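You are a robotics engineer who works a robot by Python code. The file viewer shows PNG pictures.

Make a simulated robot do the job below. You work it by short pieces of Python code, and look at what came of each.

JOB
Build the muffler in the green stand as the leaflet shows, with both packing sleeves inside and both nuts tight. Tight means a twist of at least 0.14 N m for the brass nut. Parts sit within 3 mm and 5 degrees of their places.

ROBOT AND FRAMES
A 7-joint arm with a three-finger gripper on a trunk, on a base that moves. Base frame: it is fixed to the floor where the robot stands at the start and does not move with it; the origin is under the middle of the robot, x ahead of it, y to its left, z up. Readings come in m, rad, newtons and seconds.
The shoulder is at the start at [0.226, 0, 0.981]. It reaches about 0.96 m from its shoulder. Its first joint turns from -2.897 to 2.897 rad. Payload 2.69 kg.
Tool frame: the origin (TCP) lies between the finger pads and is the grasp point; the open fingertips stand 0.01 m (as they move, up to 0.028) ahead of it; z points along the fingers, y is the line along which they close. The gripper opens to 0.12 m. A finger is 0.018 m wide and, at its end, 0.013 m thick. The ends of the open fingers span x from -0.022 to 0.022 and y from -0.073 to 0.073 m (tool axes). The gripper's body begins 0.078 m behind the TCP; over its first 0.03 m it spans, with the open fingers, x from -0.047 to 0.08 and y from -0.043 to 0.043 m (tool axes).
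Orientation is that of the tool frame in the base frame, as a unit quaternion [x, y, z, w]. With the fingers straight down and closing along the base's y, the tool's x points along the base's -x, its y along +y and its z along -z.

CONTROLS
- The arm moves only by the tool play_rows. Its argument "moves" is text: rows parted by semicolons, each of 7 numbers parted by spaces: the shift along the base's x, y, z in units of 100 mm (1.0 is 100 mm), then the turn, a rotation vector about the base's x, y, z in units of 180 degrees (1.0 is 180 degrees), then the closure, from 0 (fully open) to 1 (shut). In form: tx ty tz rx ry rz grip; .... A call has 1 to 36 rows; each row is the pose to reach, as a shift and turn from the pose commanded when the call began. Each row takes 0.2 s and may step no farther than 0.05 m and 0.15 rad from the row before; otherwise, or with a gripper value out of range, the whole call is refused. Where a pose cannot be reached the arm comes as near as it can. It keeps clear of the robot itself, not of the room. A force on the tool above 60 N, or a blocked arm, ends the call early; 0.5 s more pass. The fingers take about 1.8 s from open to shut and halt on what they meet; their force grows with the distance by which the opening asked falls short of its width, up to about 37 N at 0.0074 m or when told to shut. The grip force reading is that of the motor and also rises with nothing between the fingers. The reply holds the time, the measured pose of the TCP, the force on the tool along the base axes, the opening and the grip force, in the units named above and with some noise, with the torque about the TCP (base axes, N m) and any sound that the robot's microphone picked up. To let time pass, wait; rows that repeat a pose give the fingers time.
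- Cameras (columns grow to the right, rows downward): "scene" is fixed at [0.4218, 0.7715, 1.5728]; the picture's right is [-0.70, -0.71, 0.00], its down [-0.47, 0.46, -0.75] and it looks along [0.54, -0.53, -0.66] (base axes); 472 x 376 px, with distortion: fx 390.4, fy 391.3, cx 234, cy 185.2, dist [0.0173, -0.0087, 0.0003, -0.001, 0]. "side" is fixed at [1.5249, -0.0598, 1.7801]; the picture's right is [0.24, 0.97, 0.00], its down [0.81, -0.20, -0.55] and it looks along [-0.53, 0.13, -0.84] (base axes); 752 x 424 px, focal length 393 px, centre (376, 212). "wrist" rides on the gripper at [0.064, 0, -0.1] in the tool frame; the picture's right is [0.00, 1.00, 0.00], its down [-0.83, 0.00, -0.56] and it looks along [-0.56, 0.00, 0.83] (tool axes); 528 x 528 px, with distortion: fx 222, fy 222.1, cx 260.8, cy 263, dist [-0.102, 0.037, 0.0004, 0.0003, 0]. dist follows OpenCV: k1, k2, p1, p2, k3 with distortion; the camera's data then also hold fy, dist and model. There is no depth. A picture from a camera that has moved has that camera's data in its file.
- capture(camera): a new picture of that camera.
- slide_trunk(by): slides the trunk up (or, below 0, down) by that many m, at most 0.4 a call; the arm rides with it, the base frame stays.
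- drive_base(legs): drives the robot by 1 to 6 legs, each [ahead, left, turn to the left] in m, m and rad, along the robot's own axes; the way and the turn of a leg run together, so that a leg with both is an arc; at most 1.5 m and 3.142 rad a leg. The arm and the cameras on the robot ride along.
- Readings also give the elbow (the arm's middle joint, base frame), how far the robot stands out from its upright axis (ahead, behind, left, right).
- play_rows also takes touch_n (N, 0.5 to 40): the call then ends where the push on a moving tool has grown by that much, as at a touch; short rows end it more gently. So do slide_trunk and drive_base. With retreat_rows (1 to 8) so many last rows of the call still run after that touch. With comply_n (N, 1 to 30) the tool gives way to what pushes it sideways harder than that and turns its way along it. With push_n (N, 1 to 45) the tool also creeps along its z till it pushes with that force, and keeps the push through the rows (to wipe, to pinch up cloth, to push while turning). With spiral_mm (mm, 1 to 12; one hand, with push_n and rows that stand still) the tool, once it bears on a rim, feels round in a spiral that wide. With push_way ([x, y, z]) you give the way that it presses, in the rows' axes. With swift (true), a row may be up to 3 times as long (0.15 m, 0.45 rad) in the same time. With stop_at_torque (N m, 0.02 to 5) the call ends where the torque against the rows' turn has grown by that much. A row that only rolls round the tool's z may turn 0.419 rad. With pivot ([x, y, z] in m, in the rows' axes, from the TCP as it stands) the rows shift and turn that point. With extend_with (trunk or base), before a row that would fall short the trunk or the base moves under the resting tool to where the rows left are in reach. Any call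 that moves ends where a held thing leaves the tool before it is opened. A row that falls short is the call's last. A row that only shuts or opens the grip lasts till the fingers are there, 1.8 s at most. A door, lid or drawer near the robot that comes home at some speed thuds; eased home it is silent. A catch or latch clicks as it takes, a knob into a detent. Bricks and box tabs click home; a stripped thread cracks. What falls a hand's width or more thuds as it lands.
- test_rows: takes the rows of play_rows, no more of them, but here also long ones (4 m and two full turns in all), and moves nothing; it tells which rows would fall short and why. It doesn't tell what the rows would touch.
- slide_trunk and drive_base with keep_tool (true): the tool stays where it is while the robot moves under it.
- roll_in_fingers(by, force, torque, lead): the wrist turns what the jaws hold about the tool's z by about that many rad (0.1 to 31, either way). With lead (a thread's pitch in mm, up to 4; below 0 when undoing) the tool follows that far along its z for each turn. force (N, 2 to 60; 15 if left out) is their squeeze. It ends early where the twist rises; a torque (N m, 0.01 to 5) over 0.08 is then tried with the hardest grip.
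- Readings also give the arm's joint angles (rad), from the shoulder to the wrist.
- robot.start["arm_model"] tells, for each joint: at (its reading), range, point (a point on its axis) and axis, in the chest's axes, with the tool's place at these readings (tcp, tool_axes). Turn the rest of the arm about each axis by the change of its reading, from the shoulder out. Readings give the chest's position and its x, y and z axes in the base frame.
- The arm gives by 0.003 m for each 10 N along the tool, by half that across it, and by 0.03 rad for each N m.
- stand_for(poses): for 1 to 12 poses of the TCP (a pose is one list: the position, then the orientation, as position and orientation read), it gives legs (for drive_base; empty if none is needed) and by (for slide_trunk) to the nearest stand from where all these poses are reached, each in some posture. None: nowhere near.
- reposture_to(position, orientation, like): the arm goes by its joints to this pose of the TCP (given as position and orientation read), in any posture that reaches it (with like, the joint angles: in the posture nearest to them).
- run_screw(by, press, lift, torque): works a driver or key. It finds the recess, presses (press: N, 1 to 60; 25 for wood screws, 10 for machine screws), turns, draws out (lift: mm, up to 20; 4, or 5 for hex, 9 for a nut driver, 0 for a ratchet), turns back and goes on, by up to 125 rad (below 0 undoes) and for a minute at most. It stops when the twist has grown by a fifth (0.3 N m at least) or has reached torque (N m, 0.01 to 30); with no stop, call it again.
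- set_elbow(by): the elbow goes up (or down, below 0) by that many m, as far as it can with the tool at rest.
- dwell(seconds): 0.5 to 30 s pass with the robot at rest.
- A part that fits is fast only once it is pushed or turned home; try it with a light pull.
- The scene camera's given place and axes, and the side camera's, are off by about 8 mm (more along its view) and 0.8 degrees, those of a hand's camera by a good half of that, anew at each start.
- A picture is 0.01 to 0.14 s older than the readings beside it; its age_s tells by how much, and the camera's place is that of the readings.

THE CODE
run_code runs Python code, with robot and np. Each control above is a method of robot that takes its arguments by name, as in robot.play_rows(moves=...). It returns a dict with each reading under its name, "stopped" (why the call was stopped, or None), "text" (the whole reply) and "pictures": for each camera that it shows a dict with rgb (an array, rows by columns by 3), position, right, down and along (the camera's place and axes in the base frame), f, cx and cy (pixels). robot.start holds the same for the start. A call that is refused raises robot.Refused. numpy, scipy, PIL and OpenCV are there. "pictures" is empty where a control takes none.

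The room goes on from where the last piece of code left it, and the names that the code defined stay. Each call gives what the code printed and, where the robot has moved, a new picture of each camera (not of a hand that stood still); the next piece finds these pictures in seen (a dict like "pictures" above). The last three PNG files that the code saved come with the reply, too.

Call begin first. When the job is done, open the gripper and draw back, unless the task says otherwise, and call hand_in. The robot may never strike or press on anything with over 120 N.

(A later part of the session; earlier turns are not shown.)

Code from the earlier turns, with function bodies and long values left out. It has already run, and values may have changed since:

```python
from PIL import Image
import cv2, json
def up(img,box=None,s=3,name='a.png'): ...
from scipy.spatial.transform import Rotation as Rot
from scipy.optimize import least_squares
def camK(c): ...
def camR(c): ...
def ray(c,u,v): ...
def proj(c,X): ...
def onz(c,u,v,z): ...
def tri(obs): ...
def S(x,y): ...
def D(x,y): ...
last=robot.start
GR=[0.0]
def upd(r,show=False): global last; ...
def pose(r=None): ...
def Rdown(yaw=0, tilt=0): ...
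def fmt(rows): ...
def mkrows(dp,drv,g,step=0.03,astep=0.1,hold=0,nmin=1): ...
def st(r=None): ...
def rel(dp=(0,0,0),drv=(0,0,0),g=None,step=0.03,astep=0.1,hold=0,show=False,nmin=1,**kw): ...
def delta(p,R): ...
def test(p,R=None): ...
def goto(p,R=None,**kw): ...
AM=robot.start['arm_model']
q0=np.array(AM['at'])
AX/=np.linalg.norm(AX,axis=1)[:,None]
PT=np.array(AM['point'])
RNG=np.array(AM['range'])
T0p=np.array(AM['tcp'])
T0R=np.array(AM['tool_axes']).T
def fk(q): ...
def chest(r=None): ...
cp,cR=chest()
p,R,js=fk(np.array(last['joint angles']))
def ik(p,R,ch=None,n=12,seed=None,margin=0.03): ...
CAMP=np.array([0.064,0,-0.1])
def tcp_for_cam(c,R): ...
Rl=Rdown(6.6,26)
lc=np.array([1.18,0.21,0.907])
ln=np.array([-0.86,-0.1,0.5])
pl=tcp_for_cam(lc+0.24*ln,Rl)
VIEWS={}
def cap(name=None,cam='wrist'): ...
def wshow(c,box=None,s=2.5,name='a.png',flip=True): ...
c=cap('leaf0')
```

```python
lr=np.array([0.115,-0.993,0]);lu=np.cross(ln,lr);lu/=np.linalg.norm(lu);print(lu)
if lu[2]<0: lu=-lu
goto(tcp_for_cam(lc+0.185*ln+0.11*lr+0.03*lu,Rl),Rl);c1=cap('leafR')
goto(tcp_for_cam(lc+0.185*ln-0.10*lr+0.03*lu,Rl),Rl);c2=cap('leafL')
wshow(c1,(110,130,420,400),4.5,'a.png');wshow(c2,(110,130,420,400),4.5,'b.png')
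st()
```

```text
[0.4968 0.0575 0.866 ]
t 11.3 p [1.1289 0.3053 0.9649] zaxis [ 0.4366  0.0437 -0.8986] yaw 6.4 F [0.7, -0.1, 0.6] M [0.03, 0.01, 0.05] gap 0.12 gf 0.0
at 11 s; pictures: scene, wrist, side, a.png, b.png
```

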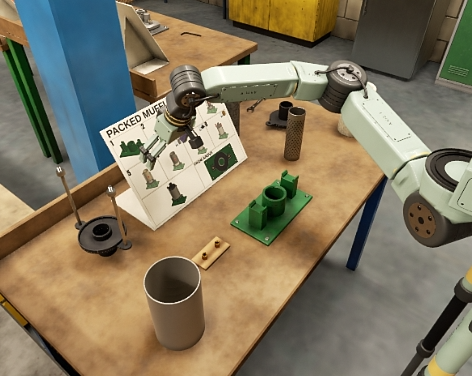

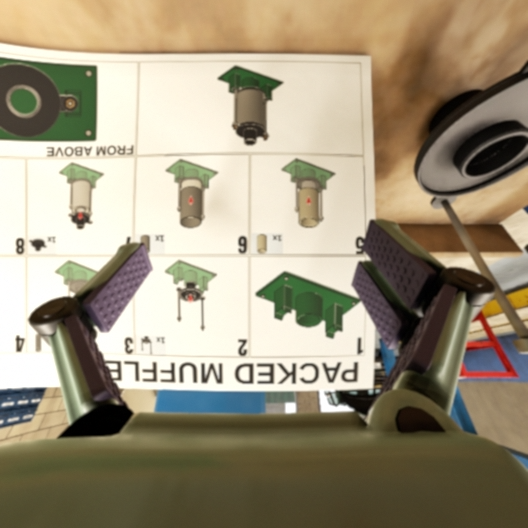

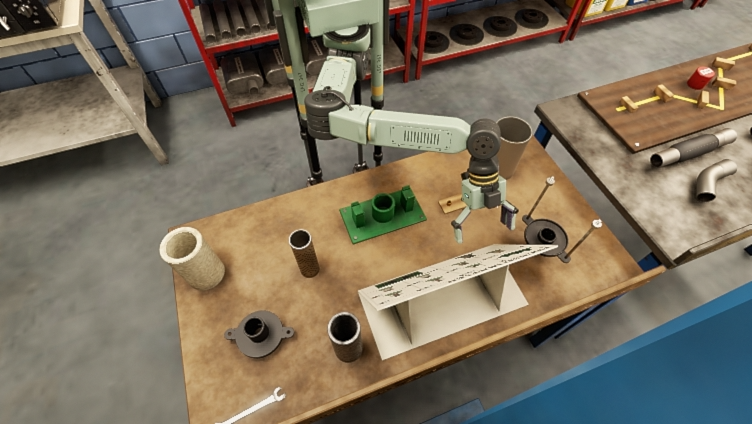

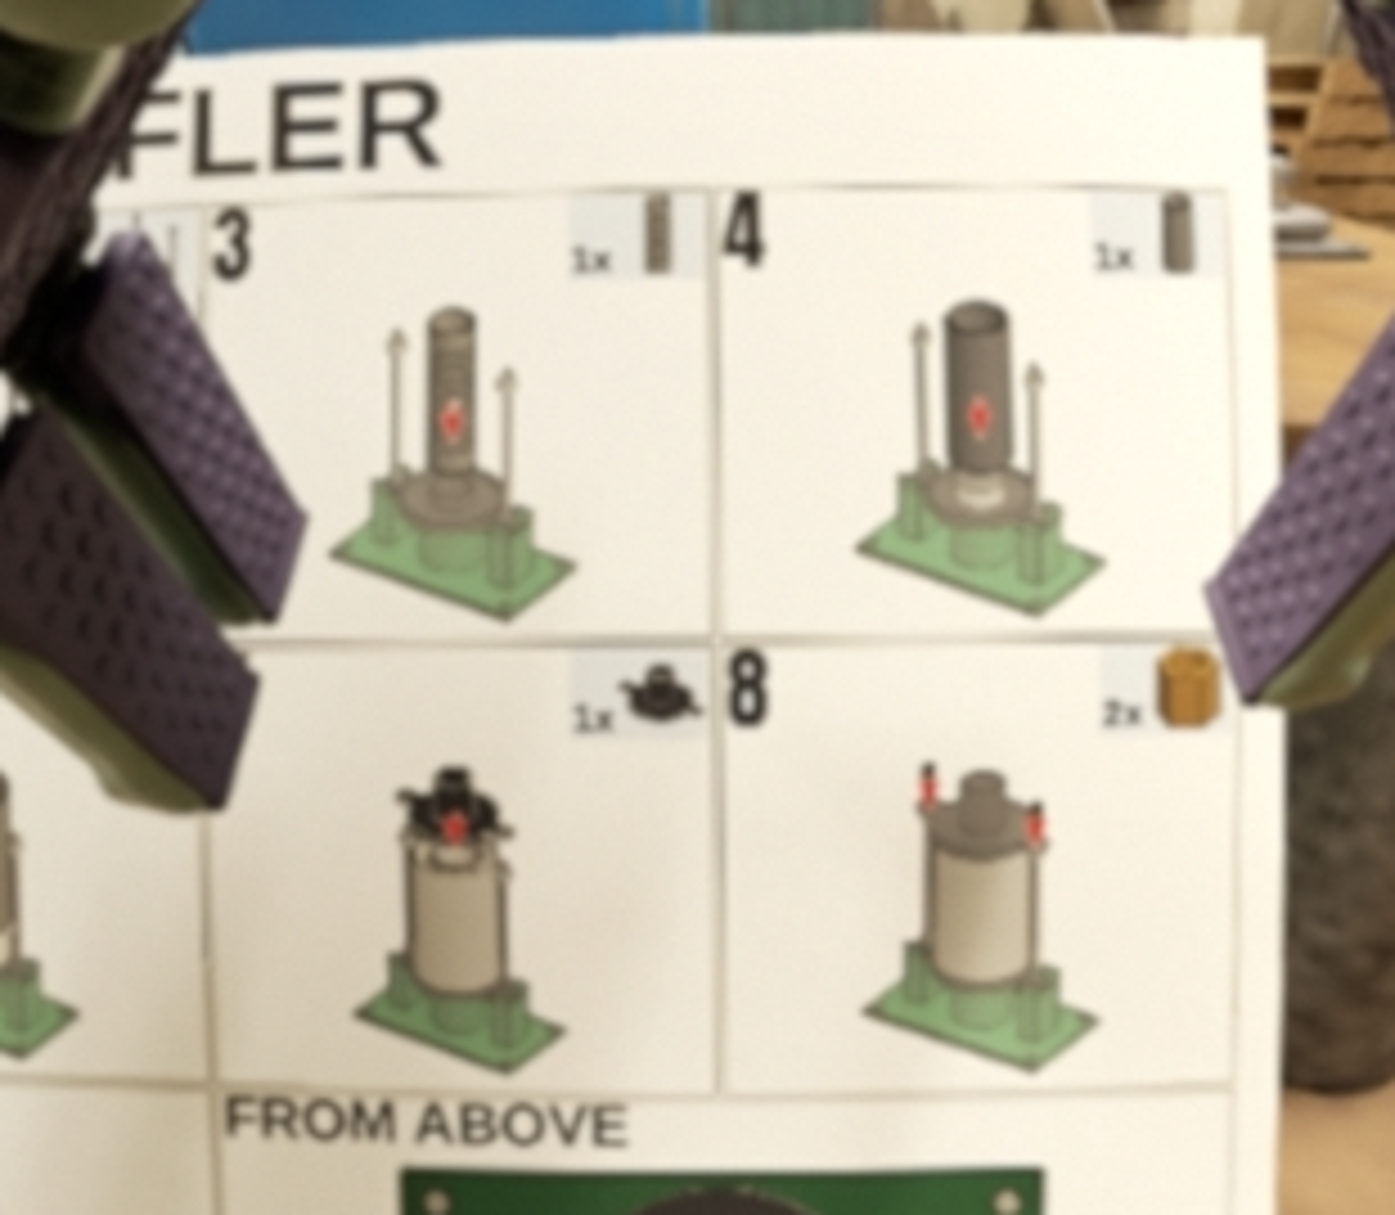

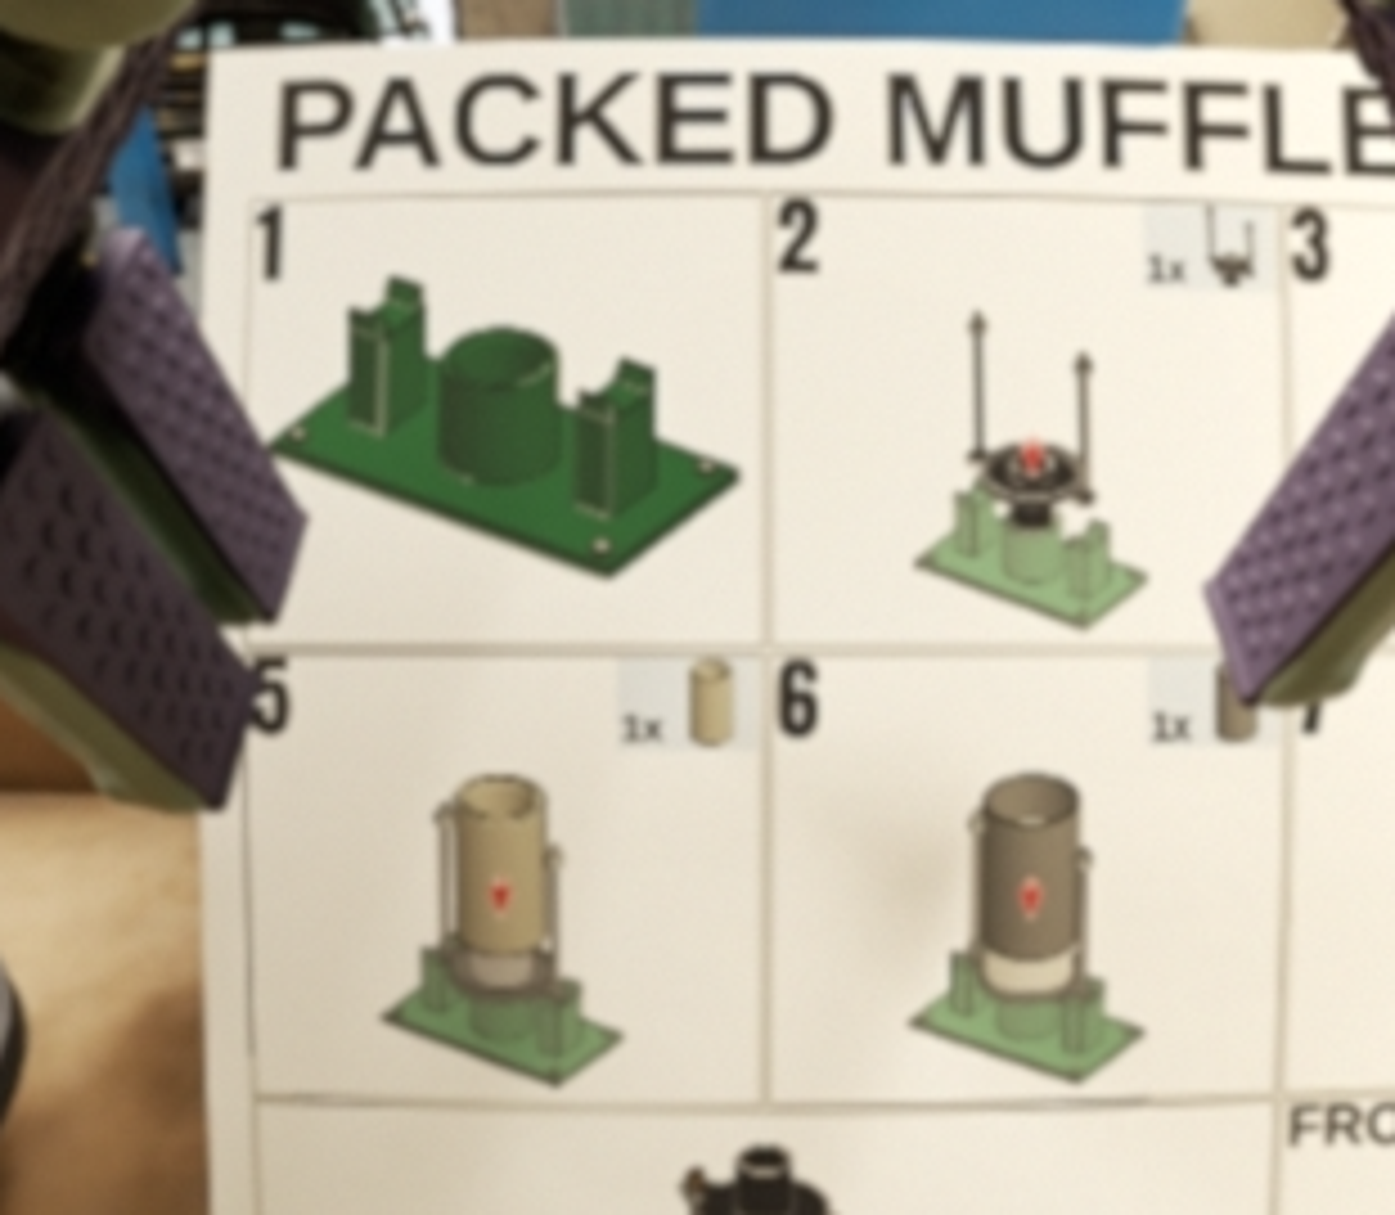

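```python
CAMAX=np.array([-0.56,0,0.83]);CAMAX/=np.linalg.norm(CAMAX)
def viewpose(C,yaw,tilt,d):
    R=Rdown(yaw,tilt); return tcp_for_cam(np.array(C)-d*R.apply(CAMAX),R),R
C=np.array([0.905,0.12,0.80])
goto([1.0,0.22,1.0],Rdown(6.6,15))
for i,(yaw,tilt,d) in enumerate([(6,22,0.27),(6,-8,0.25),(45,0,0.26),(-40,0,0.26),(-84,0,0.26),(-130,0,0.26),(-174,0,0.26)]):
    p,R=viewpose(C,yaw,tilt,d)
    dp,drv=delta(p,R)
    t=robot.test_rows(moves=fmt(mkrows(dp,drv,0,0.04,0.12)))['text']
    print(i,p,t)
    if 'every row is in reach' not in t: continue
    goto(p,R,hold=2);st();print(last['joint angles'])
    cap('s%d'%i)
def mosaic(names,box=None,s=1,cols=3,name='a.png'):
    ims=[Image.fromarray(np.asarray(VIEWS[n]['rgb']).astype(np.uint8)) for n in names]
    if box: ims=[i.crop(box) for i in ims]
    w,h=int(ims[0].width*s),int(ims[0].height*s)
    M=Image.new('RGB',(w*cols,h*((len(ims)+cols-1)//cols)))
    for k,i in enumerate(ims): M.paste(i.resize((w,h),Image.BICUBIC),(w*(k%cols),h*(k//cols)))
    M.save(name)
mosaic([n for n in VIEWS if n[0]=='s'])
```

```text
0 [0.7786 0.1067 0.8822] would fall short: row 6, 7 (row 6: joint 4 at its end (1 is at the shoulder); short by 0.036 m and 0.017 rad; the last pose is in reach with the trunk moved by -0.15 m; with extend_with the robot looks for a place from which the rows are in reach)
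1 [0.8452 0.1137 0.9168] every row is in reach
t 14.7 p [0.845  0.1098 0.9153] zaxis [-0.1412 -0.0131 -0.9899] yaw 5.8 F [0.4, 0.3, 0.3] M [0.05, -0.01, 0.01] gap 0.12 gf 0.0
[1.216, 1.756, -1.326, 2.197, -1.154, 1.726, -2.096]
2 [0.8474 0.0624 0.9155] every row is in reach
t 16.8 p [0.846  0.0629 0.9192] zaxis [-0.0029 -0.0034 -1.    ] yaw 45.2 F [-0.3, -0.4, -0.2] M [0.01, 0.04, -0.02] gap 0.12 gf 0.1
[1.379, 1.698, -1.234, 2.271, -1.253, 1.745, -2.873]
3 [0.8426 0.1723 0.9155] every row is in reach
t 20.3 p [0.8447 0.1736 0.9145] zaxis [ 0.0031 -0.0033 -1.    ] yaw -40.3 F [-0.7, 0.7, -0.5] M [0.0, 0.0, 0.01] gap 0.12 gf 0.1
[1.115, 1.873, -1.325, 2.276, -1.187, 1.555, -1.126]
4 [0.8965 0.201  0.9155] every row is in reach
t 22.4 p [0.8946 0.2014 0.9149] zaxis [-0.0031  0.0055 -1.    ] yaw -83.9 F [0.7, 0.5, -0.1] M [0.02, 0.0, 0.0] gap 0.12 gf 0.0
[0.977, 1.89, -1.405, 2.096, -1.21, 1.545, -0.424]
5 [0.9573 0.1824 0.9155] every row is in reach
t 24.7 p [0.9565 0.1817 0.9153] zaxis [-0.0028 -0.0035 -1.    ] yaw -130.0 F [-0.7, 0.4, 0.2] M [0.0, -0.04, 0.01] gap 0.12 gf 0.1
[0.937, 1.911, -1.485, 1.904, -1.223, 1.543, 0.218]
6 [0.986  0.1285 0.9155] every row is in reach
t 26.8 p [0.9871 0.1275 0.9164] zaxis [ 0.0039  0.0022 -1.    ] yaw -173.7 F [0.0, -0.7, 0.5] M [0.0, -0.02, 0.02] gap 0.12 gf 0.1
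[1.014, 1.915, -1.51, 1.82, -1.225, 1.538, 0.819]
at 27 s; pictures: scene, wrist, side, a.png
```

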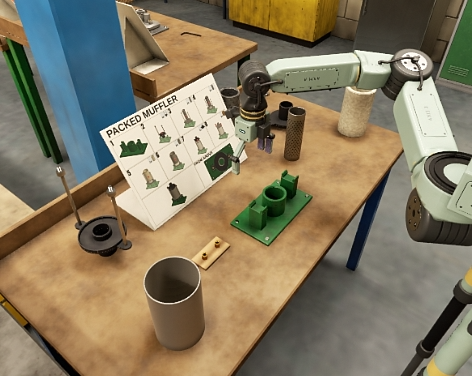

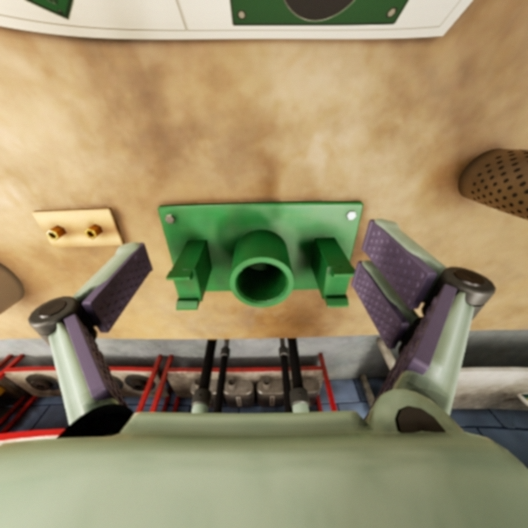

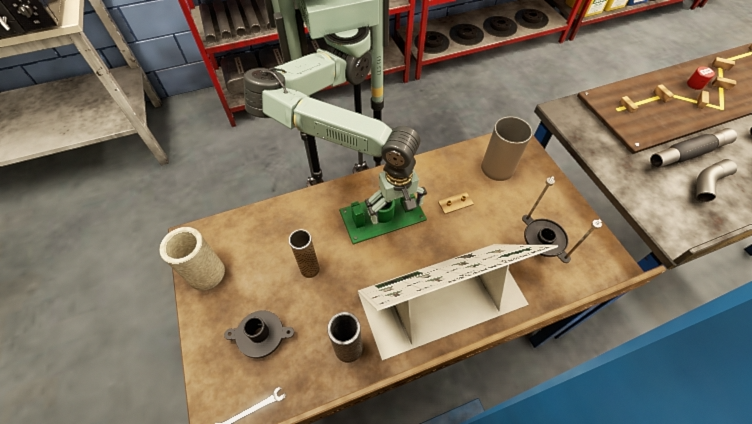

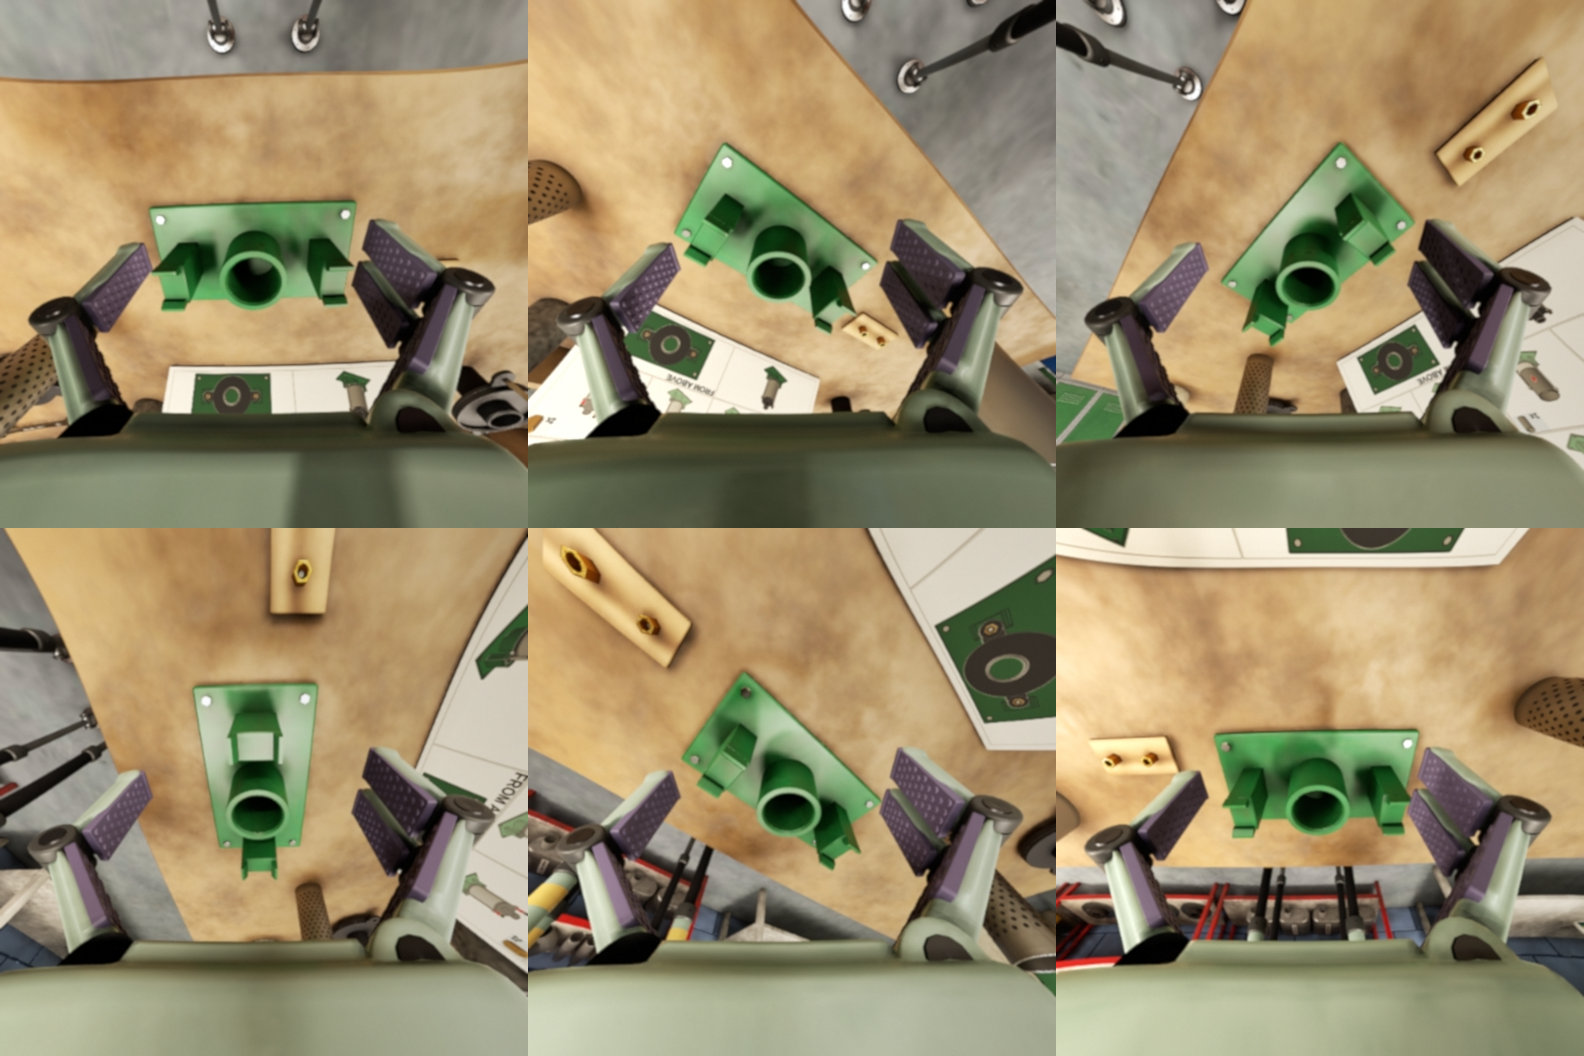

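```python
# screws: A=near-left(+y), B=near-right(-y), Cc=far-right, Dd=far-left
obs0={'s1':{'A':(345,214),'B':(160,219)},
's2':{'B':(199,163),'C':(157,233),'A':(338,266)},
's3':{'A':(285,163),'D':(345,226),'B':(177,284)},
's4':{'A':(206,173),'D':(304,171),'B':(225,316),'C':(293,315)},
's5':{'D':(217,164),'A':(168,232),'C':(341,276)},
's6':{'D':(170,218),'C':(351,216)},
'v0':{'B':(224,190),'A':(322,189),'C':(224,232)}}
def refine_blob(c,u,v,r=7):
    im=np.asarray(c['rgb']).astype(float)
    u0,v0=int(round(u)),int(round(v))
    w=im[v0-r:v0+r+1,u0-r:u0+r+1]
    g=(w[...,1]-w[...,0])/(w[...,1]+w[...,0]+10)
    yy,xx=np.mgrid[-r:r+1,-r:r+1]
    ring=(np.hypot(xx,yy)>r-1.5)&(np.hypot(xx,yy)<=r)
    bg=np.median(g[ring]);fg=np.percentile(g[np.hypot(xx,yy)<3],20)
    m=np.clip((bg-g)/(bg-fg+1e-6)-0.35,0,0.4)*(np.hypot(xx,yy)<=r-0.5)
    return u0+(m*xx).sum()/m.sum(),v0+(m*yy).sum()/m.sum()
OBS=[]
tiles=[]
for n,d in obs0.items():
    for k,(u,v) in d.items():
        r=4 if n=='v0' else 7
        u2,v2=refine_blob(VIEWS[n],u,v,r)
        OBS.append((n,k,u2,v2))
        t=np.asarray(VIEWS[n]['rgb'])[v-12:v+12,u-12:u+12].astype(np.uint8)
        t=cv2.resize(t,None,fx=8,fy=8,interpolation=cv2.INTER_CUBIC)
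        cv2.circle(t,(int((u2-u+12.5)*8),int((v2-v+12.5)*8)),3,(255,0,0),-1);cv2.putText(t,n+k,(2,15),0,0.5,(0,0,0),2)
        tiles.append(t)
while len(tiles)%7: tiles.append(tiles[0]*0)
Image.fromarray(np.vstack([np.hstack(tiles[i:i+7]) for i in range(0,len(tiles),7)])).save('a.png')
for k in 'ABCD': print(k,*tri([(VIEWS[n],u,v) for n,kk,u,v in OBS if kk==k]))
```

```text
A [0.8404 0.2098 0.7757] [0.0032771460479458906, 0.005226368717625114, 0.002471082821929884, 0.003038963042876066, 0.005978103542392956, 0.0041815160037452555]
B [ 0.8673 -0.0002  0.7804] [0.002117464512952292, 0.004988367909154454, 0.0023373719641221155, 0.0038677402439016764, 0.0010594642019691532]
C [0.9687 0.0138 0.7753] [0.006267771457547331, 0.002175648996978018, 0.003903207216693558, 0.0069161968201438846, 0.005352184550926898]
D [0.9395 0.227  0.7768] [0.00491102871777392, 0.002380202900053873, 0.0014748662504263437, 0.005709718728583899]
at 27 s; pictures: a.png
```

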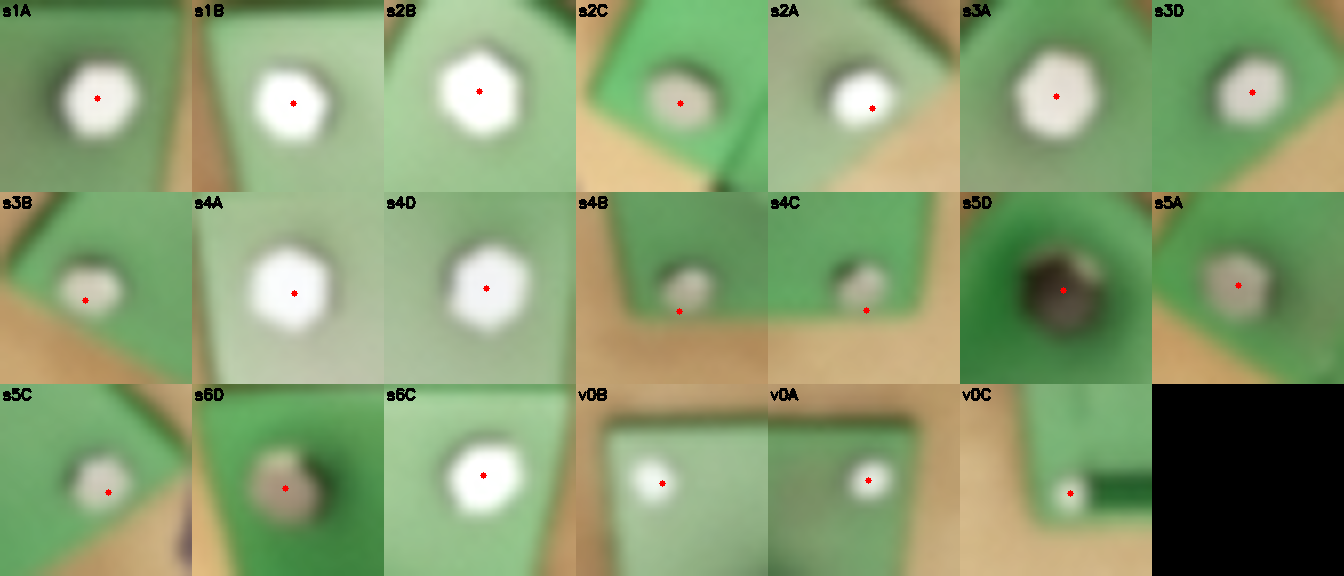

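```python
hand=[(100,100),(101,105),(97,94),(105,104),(95,100),(97,96),(101,93),(91,99),(98,97),(106,96),(112,99),(95,95),(106,109),(85,94),(102,100),(93,107),(102,95),(77,97),(102,96),(110,110)]
OBS=[];i=0
for n,d in obs0.items():
    for k,(u,v) in d.items():
        OBS.append((n,k,u+(hand[i][0]-100)/8,v+(hand[i][1]-100)/8));i+=1
CAL=np.zeros(6)
def corr(c,cal=None,extra=None):
    cal=CAL if cal is None else cal
    R=camR(c);p=np.array(c['position'])+R@cal[:3];R=R@Rot.from_rotvec(cal[3:6]).as_matrix()
    if extra is not None:
        p=p+extra[:3];R=Rot.from_rotvec(extra[3:]).as_matrix()@R
    d=dict(c);d.update(position=p,right=R[:,0],down=R[:,1],along=R[:,2]);return d
def BA(OBS,sp=0.0004,sr=0.0012,spx=0.4):
    names=sorted({o[0] for o in OBS});keys=sorted({o[1] for o in OBS})
    X0=np.array([tri([(corr(VIEWS[n]),u,v) for n,kk,u,v in OBS if kk==k])[0] for k in keys])
    idx={n:([keys.index(o[1]) for o in OBS if o[0]==n],np.array([o[2:] for o in OBS if o[0]==n])) for n in names}
    nv=len(names)
    def f(x):
        cal=x[:6];E=x[6:6+6*nv].reshape(-1,6);X=x[6+6*nv:].reshape(-1,3);out=[]
        for j,n in enumerate(names):
            out.append(((proj(corr(VIEWS[n],cal,E[j]),X[idx[n][0]])-idx[n][1])/spx).ravel())
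        out.append((E/np.array([sp]*3+[sr]*3)).ravel());out.append(cal/np.array([0.005]*3+[0.01]*3))
        return np.concatenate(out)
    x0=np.r_[CAL,np.zeros(6*nv),X0.ravel()]
    o=least_squares(f,x0,loss='soft_l1',x_scale=0.001,max_nfev=30)
    cov=np.linalg.inv(o.jac.T@o.jac)
    print('cal',o.x[:6],'sd',np.sqrt(np.diag(cov)[:6]),'rms px',np.sqrt(np.mean(o.fun[:2*len(OBS)]**2))*spx,len(OBS))
    return o.x[:6],dict(zip(keys,o.x[6+6*nv:].reshape(-1,3))),dict(zip(names,o.x[6:6+6*nv].reshape(-1,6)))
CAL,XS,EX=BA(OBS);print(XS);print(EX)
def rect(c,O,e1,e2,n1,n2,res):
    a,b=np.meshgrid(np.arange(n1),np.arange(n2))
    X=O+res*(a.reshape(-1,1)*e1+b.reshape(-1,1)*e2)
    uv=proj(c,X).astype(np.float32)
    Xc=(X-c['position'])@camR(c);bad=(Xc[:,2]<0.02)|(np.hypot(Xc[:,0],Xc[:,1])>1.9*Xc[:,2]);uv[bad]=-10
    uv=uv.reshape(n2,n1,2)
    return cv2.remap(np.asarray(c['rgb']).astype(np.uint8),uv[...,0],uv[...,1],cv2.INTER_CUBIC),uv
ims=[rect(corr(VIEWS[n]),np.array([1.15,0.42,0.768]),np.array([0,-1.,0]),np.array([-1.,0,0]),520,450,0.001)[0] for n in ['s1','s2','s3','s4','s5','s6']]
Image.fromarray(np.vstack([np.hstack(ims[:3]),np.hstack(ims[3:])])).save('a.png')
```

```text
cal [ 0.0031 -0.0048  0.0008 -0.0129  0.0064  0.0064] sd [0.0018 0.0025 0.0038 0.0039 0.0064 0.0106] rms px 0.26215495405718836 20
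{'A': array([0.8419, 0.2131, 0.7734]), 'B': array([0.8689, 0.0026, 0.7739]), 'C': array([0.9703, 0.0156, 0.7736]), 'D': array([0.943 , 0.2261, 0.7745])}
{'s1': array([-0.0001, -0.0002,  0.0001, -0.0005,  0.0002, -0.0002]), 's2': array([-0.0002,  0.0003, -0.0002,  0.0005,  0.0006,  0.0005]), 's3': array([ 0.0005, -0.    ,  0.    ,  0.0001, -0.0009, -0.0001]), 's4': array([-0.0002, -0.0001,  0.0001, -0.0003,  0.0004, -0.0007]), 's5': array([0.    , 0.0004, 0.0002, 0.0004, 0.    , 0.0001]), 's6': array([ 0.0001, -0.0002, -0.0002, -0.0004, -0.0003,  0.0005]), 'v0': array([ 0.0001, -0.0001,  0.    , -0.0004, -0.0003, -0.0001])}
at 27 s; pictures: a.png
```

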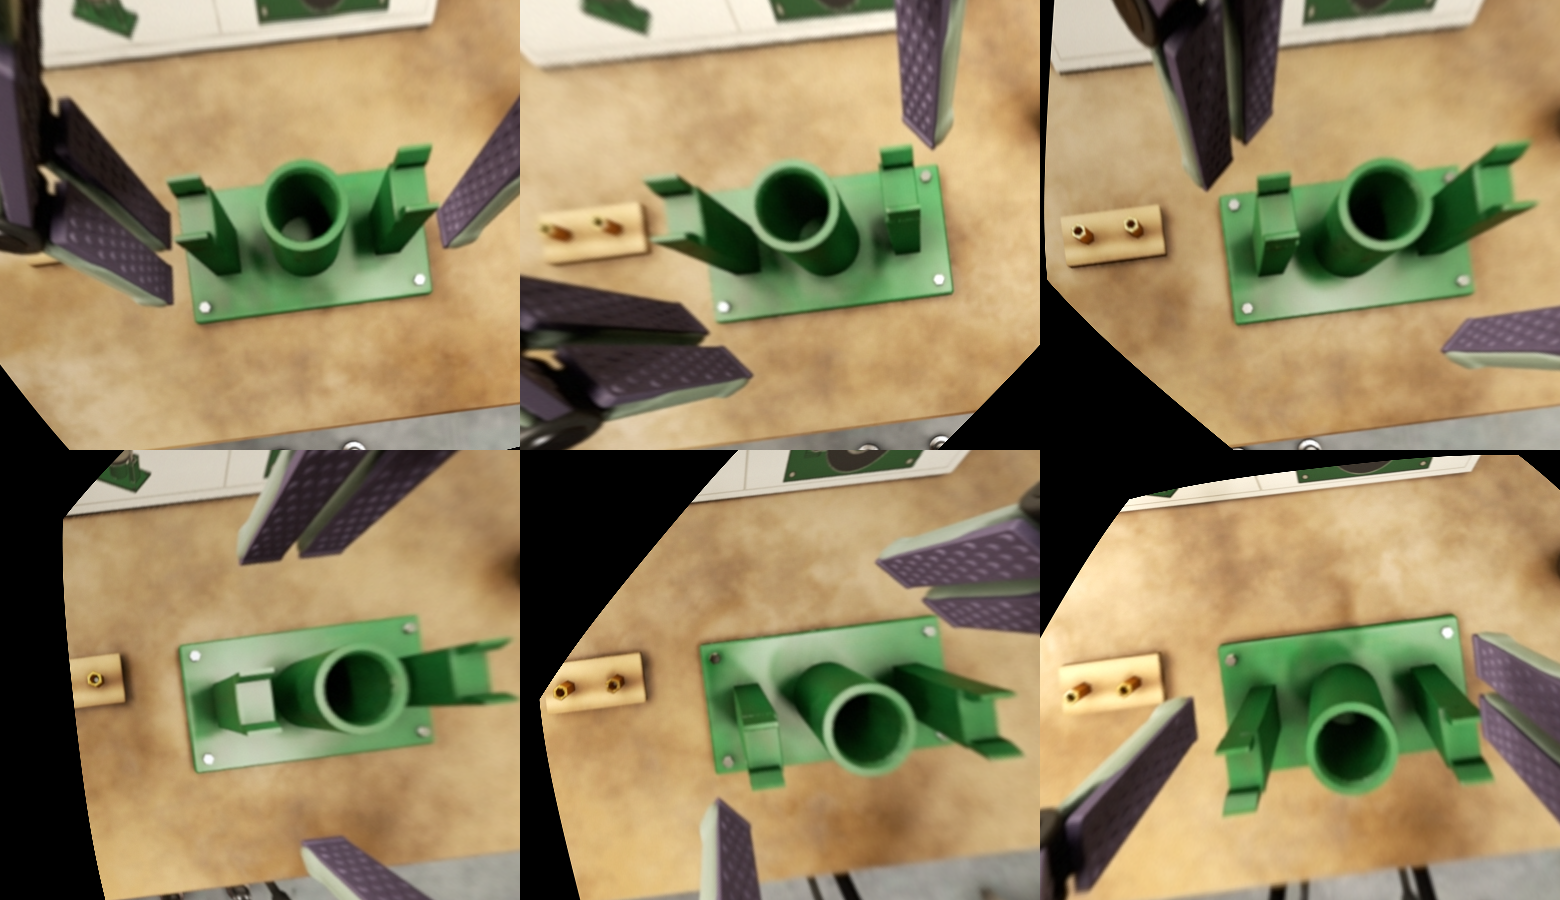

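```python
GM=np.zeros((528,528),np.uint8)
for poly in ([(0,405),(528,405),(528,528),(0,528)],[(22,300),(70,285),(118,236),(150,236),(160,272),(112,335),(140,410),(55,430)],[(364,212),(400,212),(450,258),(500,268),(500,300),(478,315),(460,420),(360,420),(385,350),(345,290),(348,255),(358,250)]):
    cv2.fillPoly(GM,[np.array(poly,np.int32)],255)
def patchobs(names,O,e1,e2,n1,n2,res,half,stride,maskf,tag,srch=8,thr=0.75,hp=6):
    G={};M={};out=[]
    for n in names:
        c=corr(VIEWS[n]);im,uv=rect(c,O,e1,e2,n1,n2,res)
        gm=cv2.remap(GM,uv[...,0],uv[...,1],cv2.INTER_NEAREST,borderValue=255)
        g=np.log(im.astype(np.float32).mean(2)+10);g=cv2.GaussianBlur(g,(0,0),1.2)-cv2.GaussianBlur(g,(0,0),hp)
        G[n]=g;M[n]=(gm==0)&maskf(im.astype(float))
    for b in range(half+srch,n2-half-srch,stride):
        for a in range(half+srch,n1-half-srch,stride):
            ok=[n for n in names if M[n][b-half-srch:b+half+srch+1,a-half-srch:a+half+srch+1].mean()>0.995]
            if len(ok)<3: continue
            X=O+res*(a*e1+b*e2)
            ok.sort(key=lambda n:np.linalg.norm(VIEWS[n]['position']-X))
            ref=G[ok[0]][b-half:b+half+1,a-half:a+half+1];lst=[(ok[0],0,0)]
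            for n in ok[1:]:
                m=cv2.matchTemplate(G[n][b-half-srch:b+half+srch+1,a-half-srch:a+half+srch+1],ref,cv2.TM_CCOEFF_NORMED)
                j,i=np.unravel_index(m.argmax(),m.shape)
                if m.max()<thr or min(i,j)==0 or max(i,j)==2*srch: continue
                cx=2*m[j,i]-m[j,i-1]-m[j,i+1];cy=2*m[j,i]-m[j-1,i]-m[j+1,i]
                if min(cx,cy)<0.012: continue
                lst.append((n,i-srch+0.5*(m[j,i+1]-m[j,i-1])/cx,j-srch+0.5*(m[j+1,i]-m[j-1,i])/cy))
            if len(lst)>=3:
                for n,dx,dy in lst:
                    u,v=proj(corr(VIEWS[n]),X+res*(dx*e1+dy*e2))[0];out.append((n,'%s%d_%d'%(tag,a,b),u,v))
    return out
tablem=lambda im:(im[...,0]>im[...,1]*1.04)&(im[...,0]>im[...,2]*1.2)&(im[...,0]>110)
O1=patchobs(['s1','s2','s3','s4','s5','s6','v0','leaf0','leafR'],np.array([1.15,0.45,0.763]),np.array([0,-1.,0]),np.array([-1.,0,0]),620,450,0.001,20,30,tablem,'t',srch=6)
print(len(O1),len({o[1] for o in O1}))
lnn=ln/np.linalg.norm(ln);lu=np.cross(lr,lnn);lu*=np.sign(lu[2])
ims=[rect(corr(VIEWS[n]),lc-0.23*lr+0.17*lu,lr,-lu,460,340,0.001)[0] for n in ['leaf0','leafR','leafL','v0','s2','s3','s4','s5','s6']]
Image.fromarray(np.vstack([np.hstack(ims[:3]),np.hstack(ims[3:6]),np.hstack(ims[6:])])).save('a.png')
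```

```text
278 70
at 27 s; pictures: a.png
```

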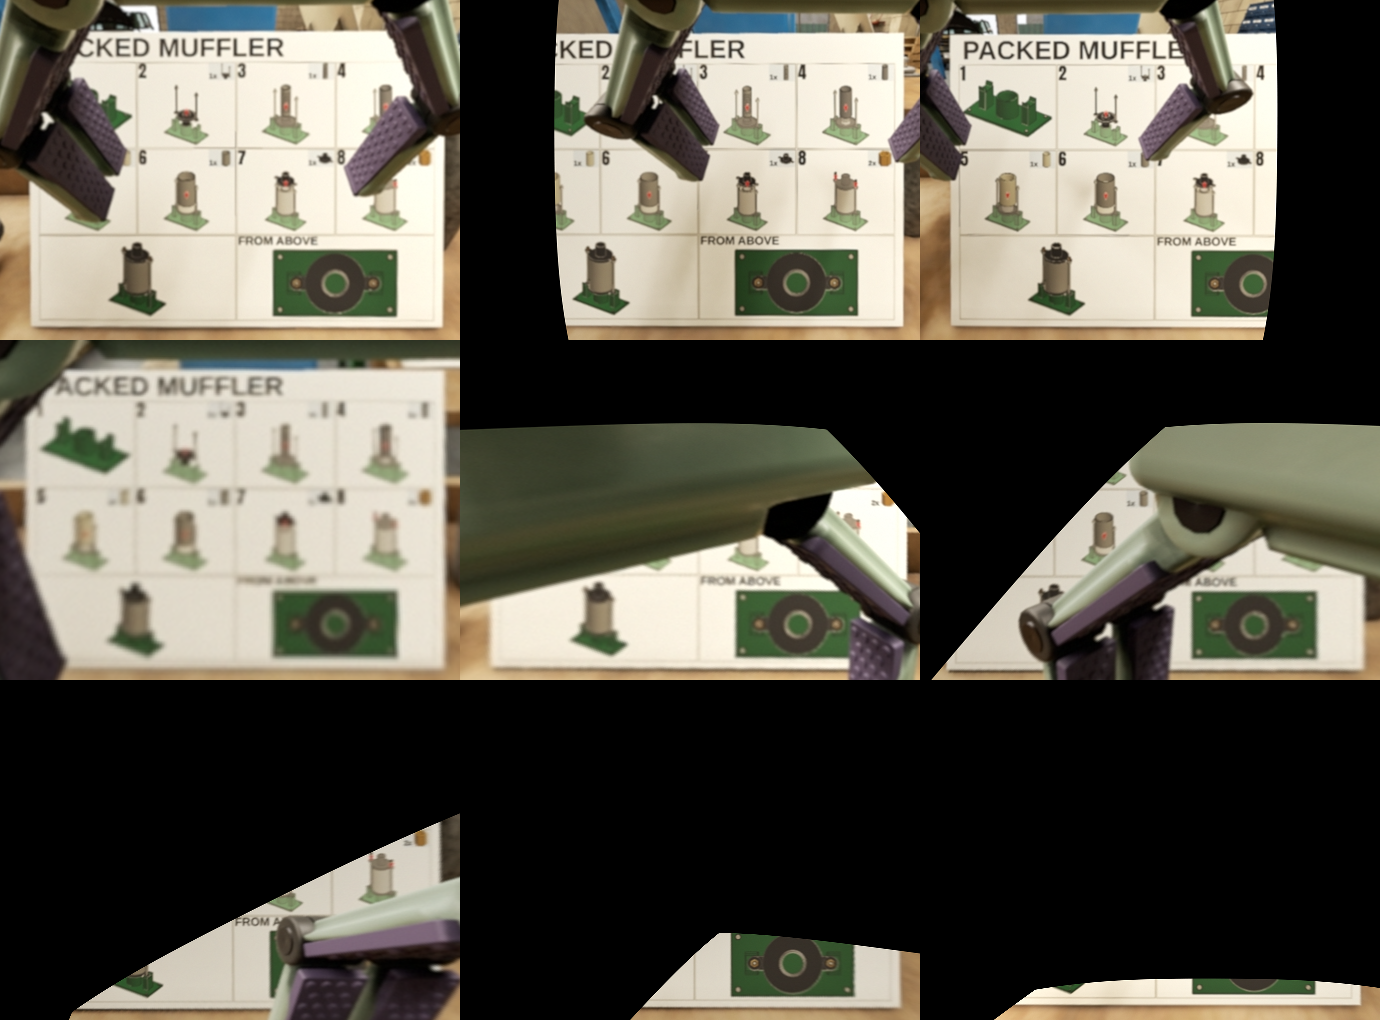

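```python
import time
O2=patchobs(['leaf0','leafR','leafL','v0','s1','s2','s3','s4','s5','s6'],lc-0.2*lr+0.135*lu,lr,-lu,410,300,0.001,12,22,lambda im:im.sum(2)>0,'l',srch=6,thr=0.85,hp=5)
print(len(O2),len({o[1] for o in O2}))
t0=time.time()
CAL,XS,EX=BA(OBS+O1+O2)
print(time.time()-t0)
for k in 'ABCD': print(k,XS[k])
T=np.array([v for k,v in XS.items() if k[0]=='t']);print('table z',np.median(T[:,2]),T[:,2].std())
co=np.linalg.lstsq(np.c_[T[:,:2]-[0.9,0.1],np.ones(len(T))],T[:,2],rcond=None)[0];print(co)
for k,v in EX.items(): print(k,v)
```

```text
320 86
cal [ 0.0036 -0.0026  0.0008 -0.0081  0.0055  0.008 ] sd [0.0003 0.0013 0.0012 0.0009 0.001  0.0013] rms px 0.1684790829284588 618
18.349840879440308
A [0.8425 0.213  0.7753]
B [0.8691 0.0034 0.7751]
C [0.9699 0.0163 0.7752]
D [0.9434 0.2256 0.7758]
table z 0.7621862441841403 0.00042610555415847494
[-0.0002 -0.0006  0.7622]
leaf0 [ 0.0001  0.0001 -0.0005 -0.0003  0.0016  0.0001]
leafL [ 0.0001  0.0009  0.001   0.0001 -0.0006  0.001 ]
leafR [-0.0005 -0.0003  0.0001 -0.0003 -0.0001  0.    ]
s1 [-0.0007 -0.0005  0.0008  0.0003 -0.0002 -0.0003]
s2 [-0.0001  0.001  -0.     -0.0008  0.0009  0.0011]
s3 [ 0.0006 -0.0001 -0.0005  0.     -0.0011 -0.    ]
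s4 [-0.0003  0.      0.0001  0.0001  0.0003 -0.0006]
s5 [ 0.      0.0007  0.0002  0.0004  0.0001 -0.0001]
s6 [ 0.0001 -0.0004 -0.0015 -0.0002  0.0001 -0.0008]
v0 [ 0.0004 -0.0002 -0.0001 -0.0002 -0.0014 -0.0004]
at 27 s; pictures: none, as the robot has not moved
```

```python
from scipy.ndimage import map_coordinates,gaussian_filter1d
def W(n): 
    c=VIEWS[n]
    return corr(c) if c['f']==222.0 else fixcam(c)
def circ(p,th): return np.c_[p[0]+p[3]*np.cos(th),p[1]+p[3]*np.sin(th),np.full(len(th),p[2])]
def edgepts(c,uv,nrm,w,sign=0,chan=None):
    im=np.asarray(c['rgb']).astype(float)
    s=np.arange(-w-1,w+1.01,0.25)
    pts=uv[:,None,:]+s[None,:,None]*nrm[:,None,:]
    prof=np.stack([map_coordinates(im[...,k],[pts[...,1],pts[...,0]],order=1,mode='nearest') for k in range(3)],-1)
    d=gaussian_filter1d(prof,2.5,axis=1,order=1)*4
    g=np.linalg.norm(d,axis=2) if sign==0 else sign*d.sum(2)/1.732
    g=g[:,4:-4];s=s[4:-4]
    i=g.argmax(1);gm=g[np.arange(len(g)),i];ok=(i>0)&(i<len(s)-1)&(gm>4)
    ui=np.round(uv).astype(int);ins=(ui[:,0]>2)&(ui[:,0]<im.shape[1]-3)&(ui[:,1]>2)&(ui[:,1]<im.shape[0]-3);ok&=ins
    if c['f']==222.0:
        gmk=c.get('gm',GM)
        ok&=gmk[np.clip(ui[:,1],0,527),np.clip(ui[:,0],0,527)]==0
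    return uv+s[i][:,None]*nrm,ok
def fitcirc(cams,p0,ws=(5,3,2),sign=0,fix=(),n=72,arc=None,verbose=True):
    p=np.array(p0,float);th=np.linspace(0,2*np.pi,n,endpoint=False)
    free=[i for i in range(4) if i not in fix]
    for w in ws:
        data=[]
        for c in cams:
            t=th
            if arc is not None:
                a=np.arctan2(c['position'][1]-p[1],c['position'][0]-p[0]);t=a+np.radians(np.linspace(arc[0],arc[1],n))
            uv=proj(c,circ(p,t));tg=proj(c,circ(p,t+0.01))-uv;nr=np.c_[tg[:,1],-tg[:,0]];nr/=np.linalg.norm(nr,axis=1)[:,None]
            out=proj(c,circ(p+[0,0,0,0.001],t))-uv;nr*=np.sign((nr*out).sum(1))[:,None]
            e,ok=edgepts(c,uv,nr,w,sign)
            if ok.sum(): data.append((c,t[ok],e[ok],nr[ok]))
        def f(x):
            q=p.copy();q[free]=x
            return np.concatenate([((proj(c,circ(q,t))-e)*nr).sum(1) for c,t,e,nr in data])
        o=least_squares(f,p[free],loss='cauchy',f_scale=0.5,x_scale=0.001);p[free]=o.x
    if verbose: print('circle',p,'n',len(o.fun),'med px %.2f'%np.median(abs(o.fun)))
    return p
def overlay(cams,circles=(),pts=(),ctr=None,half=70,s=4,cols=3,name='a.png',lines=()):
    tiles=[]
    for c in cams:
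        u,v=proj(c,np.array(ctr if ctr is not None else circles[0][:3]))[0];u0,v0=int(u)-half,int(v)-half
        im=Image.fromarray(np.asarray(c['rgb']).astype(np.uint8)).crop((u0,v0,u0+2*half,v0+2*half)).resize((int(2*half*s),)*2,Image.BICUBIC)
        im=np.array(im)
        tf=lambda X:((proj(c,X)-[u0,v0]+0.5)*s)
        for p in circles:
            for q in tf(circ(p,np.linspace(0,2*np.pi,48,endpoint=False))): cv2.circle(im,(int(q[0]),int(q[1])),1,(255,0,0),-1)
        for a,b in lines:
            for q in tf(np.linspace(a,b,25)): cv2.circle(im,(int(q[0]),int(q[1])),1,(0,255,255),-1)
        for X in pts:
            q=tf(np.array(X))[0];cv2.drawMarker(im,(int(q[0]),int(q[1])),(0,0,255),cv2.MARKER_CROSS,10,1)
        tiles.append(im)
    cols=min(cols,len(tiles))
    while len(tiles)%cols: tiles.append(tiles[0]*0)
    Image.fromarray(np.vstack([np.hstack(tiles[i:i+cols]) for i in range(0,len(tiles),cols)])).save(name)
cs=[W('s%d'%i) for i in range(1,7)]
print(tri([(W('s1'),253,278),(W('s4'),257,284),(W('s6'),262,280),(W('s3'),252,286)]))
SC=np.array([0.9062,0.1146]);SY=7.2;ZT=0.762
ro=fitcirc(cs,[*SC,0.834,0.032]);ri=fitcirc(cs,[*SC,ro[2],0.025],ws=(3,2,2),sign=1)
overlay(cs,[ro,ri],half=85,s=3)
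```

```text
(array([0.9059, 0.1144, 0.829 ]), [0.0013744517647581796, 0.0011562209461025651, 0.00034007773796236156, 0.0018493864554088829])
circle [0.906  0.1142 0.8351 0.0273] n 391 med px 0.38
circle [0.906  0.1142 0.8351 0.0274] n 390 med px 0.47
at 27 s; pictures: a.png
```

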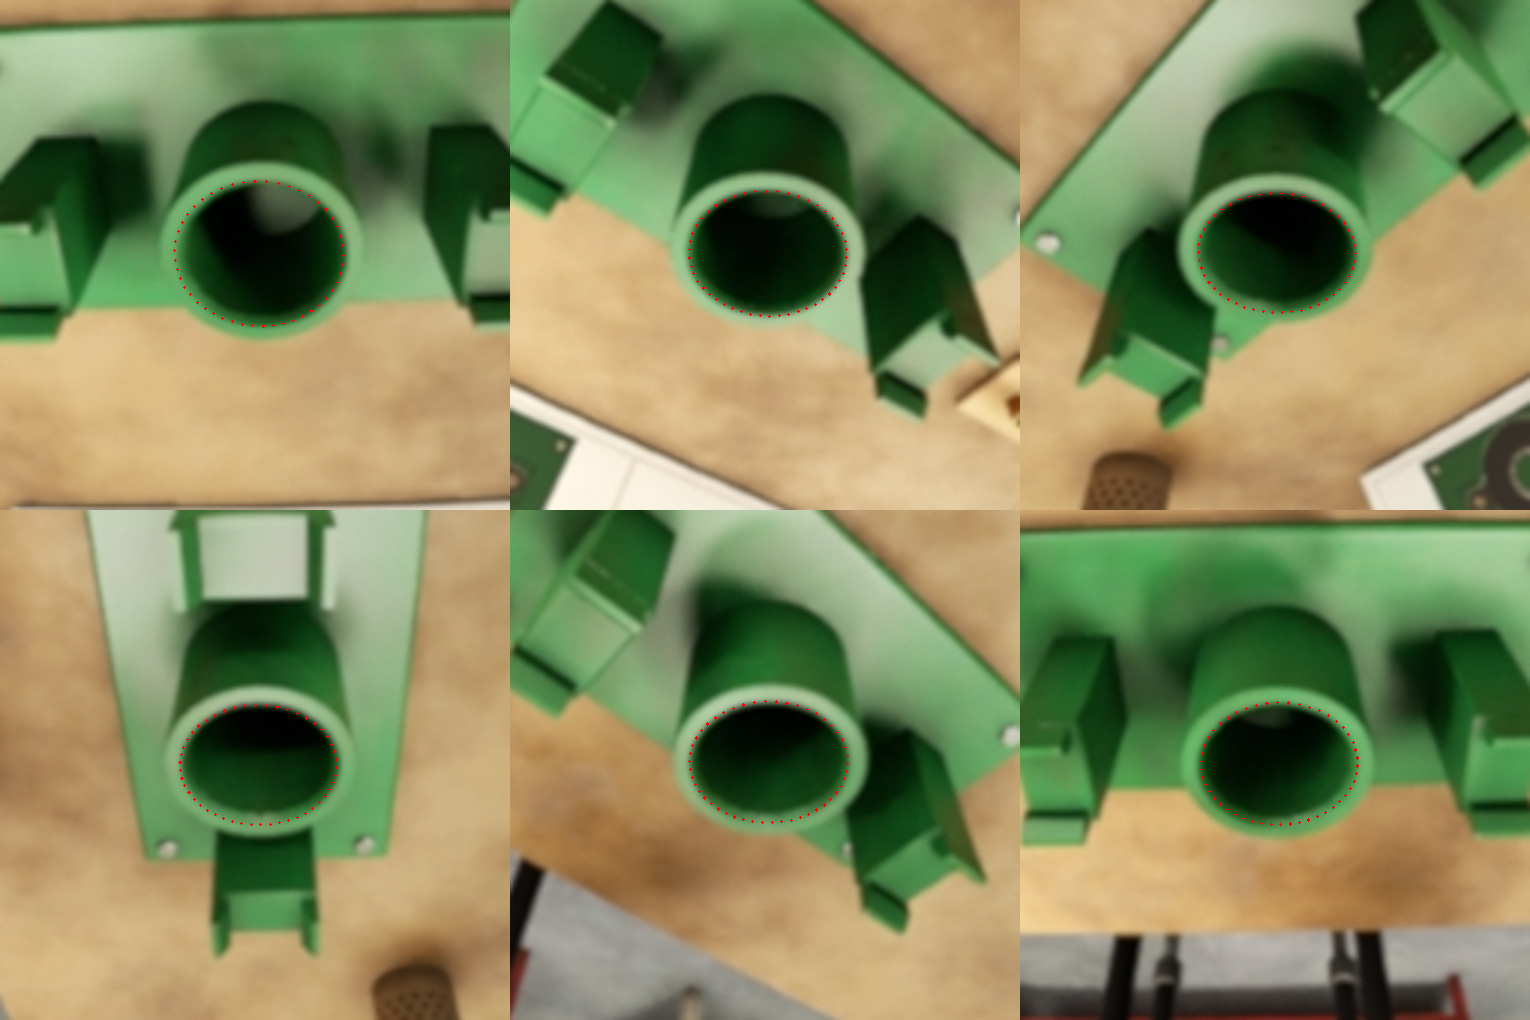

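```python
def go(p,R=None,tol=0.0007,it=2,**kw):
    r=goto(p,R,hold=1,**kw)
    for i in range(it):
        if r.get('stopped') or 'out of reach' in r['text']: break
        dp,drv=delta(p,R)
        if np.linalg.norm(dp)<tol and np.linalg.norm(drv)<0.004: break
        r=rel(dp,drv,hold=1)
    if 'out of reach' in r['text']: print([l for l in r['text'].split('\n') if 'out of reach' in l])
    return r
def drive_to(x,y,h,**kw):
    bx,by,bh=last['robot x, y, heading']
    d=np.array([x-bx,y-by]);dh=h-bh
    # arc legs: chord turned by half of the turn
    a=bh+dh/2;k=1 if abs(dh)<1e-3 else (dh/2)/np.sin(dh/2)
    leg=[k*(np.cos(a)*d[0]+np.sin(a)*d[1]),k*(-np.sin(a)*d[0]+np.cos(a)*d[1]),dh]
    r=upd(robot.drive_base(legs=[[float(v) for v in leg]],**kw));print('base',r['robot x, y, heading'],r['stands out']);return r
SC=np.array([0.9061,0.1144])
goto([0.96,0.13,1.10],Rdown(-71,0));st()
drive_to(0.29,0.42,0.12);st();print(last['joint angles'])
```

```text
t 30.9 p [0.9604 0.1307 1.1011] zaxis [ 0.0019  0.0061 -1.    ] yaw -70.9 F [-0.4, 0.3, 0.3] M [-0.02, 0.0, 0.0] gap 0.12 gf 0.1
base [0.2876, 0.4272, 0.105] [0.765, 0.306, 0.306, 0.315]
t 34.1 p [0.9695 0.4762 1.1006] zaxis [ 0.0035  0.0049 -1.    ] yaw -71.4 F [-0.3, -0.1, -0.6] M [0.0, -0.01, -0.02] gap 0.12 gf 0.2
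[0.956, 1.974, -1.119, 1.609, -1.114, 1.96, -0.944]
at 34 s; pictures: scene, wrist, side
```

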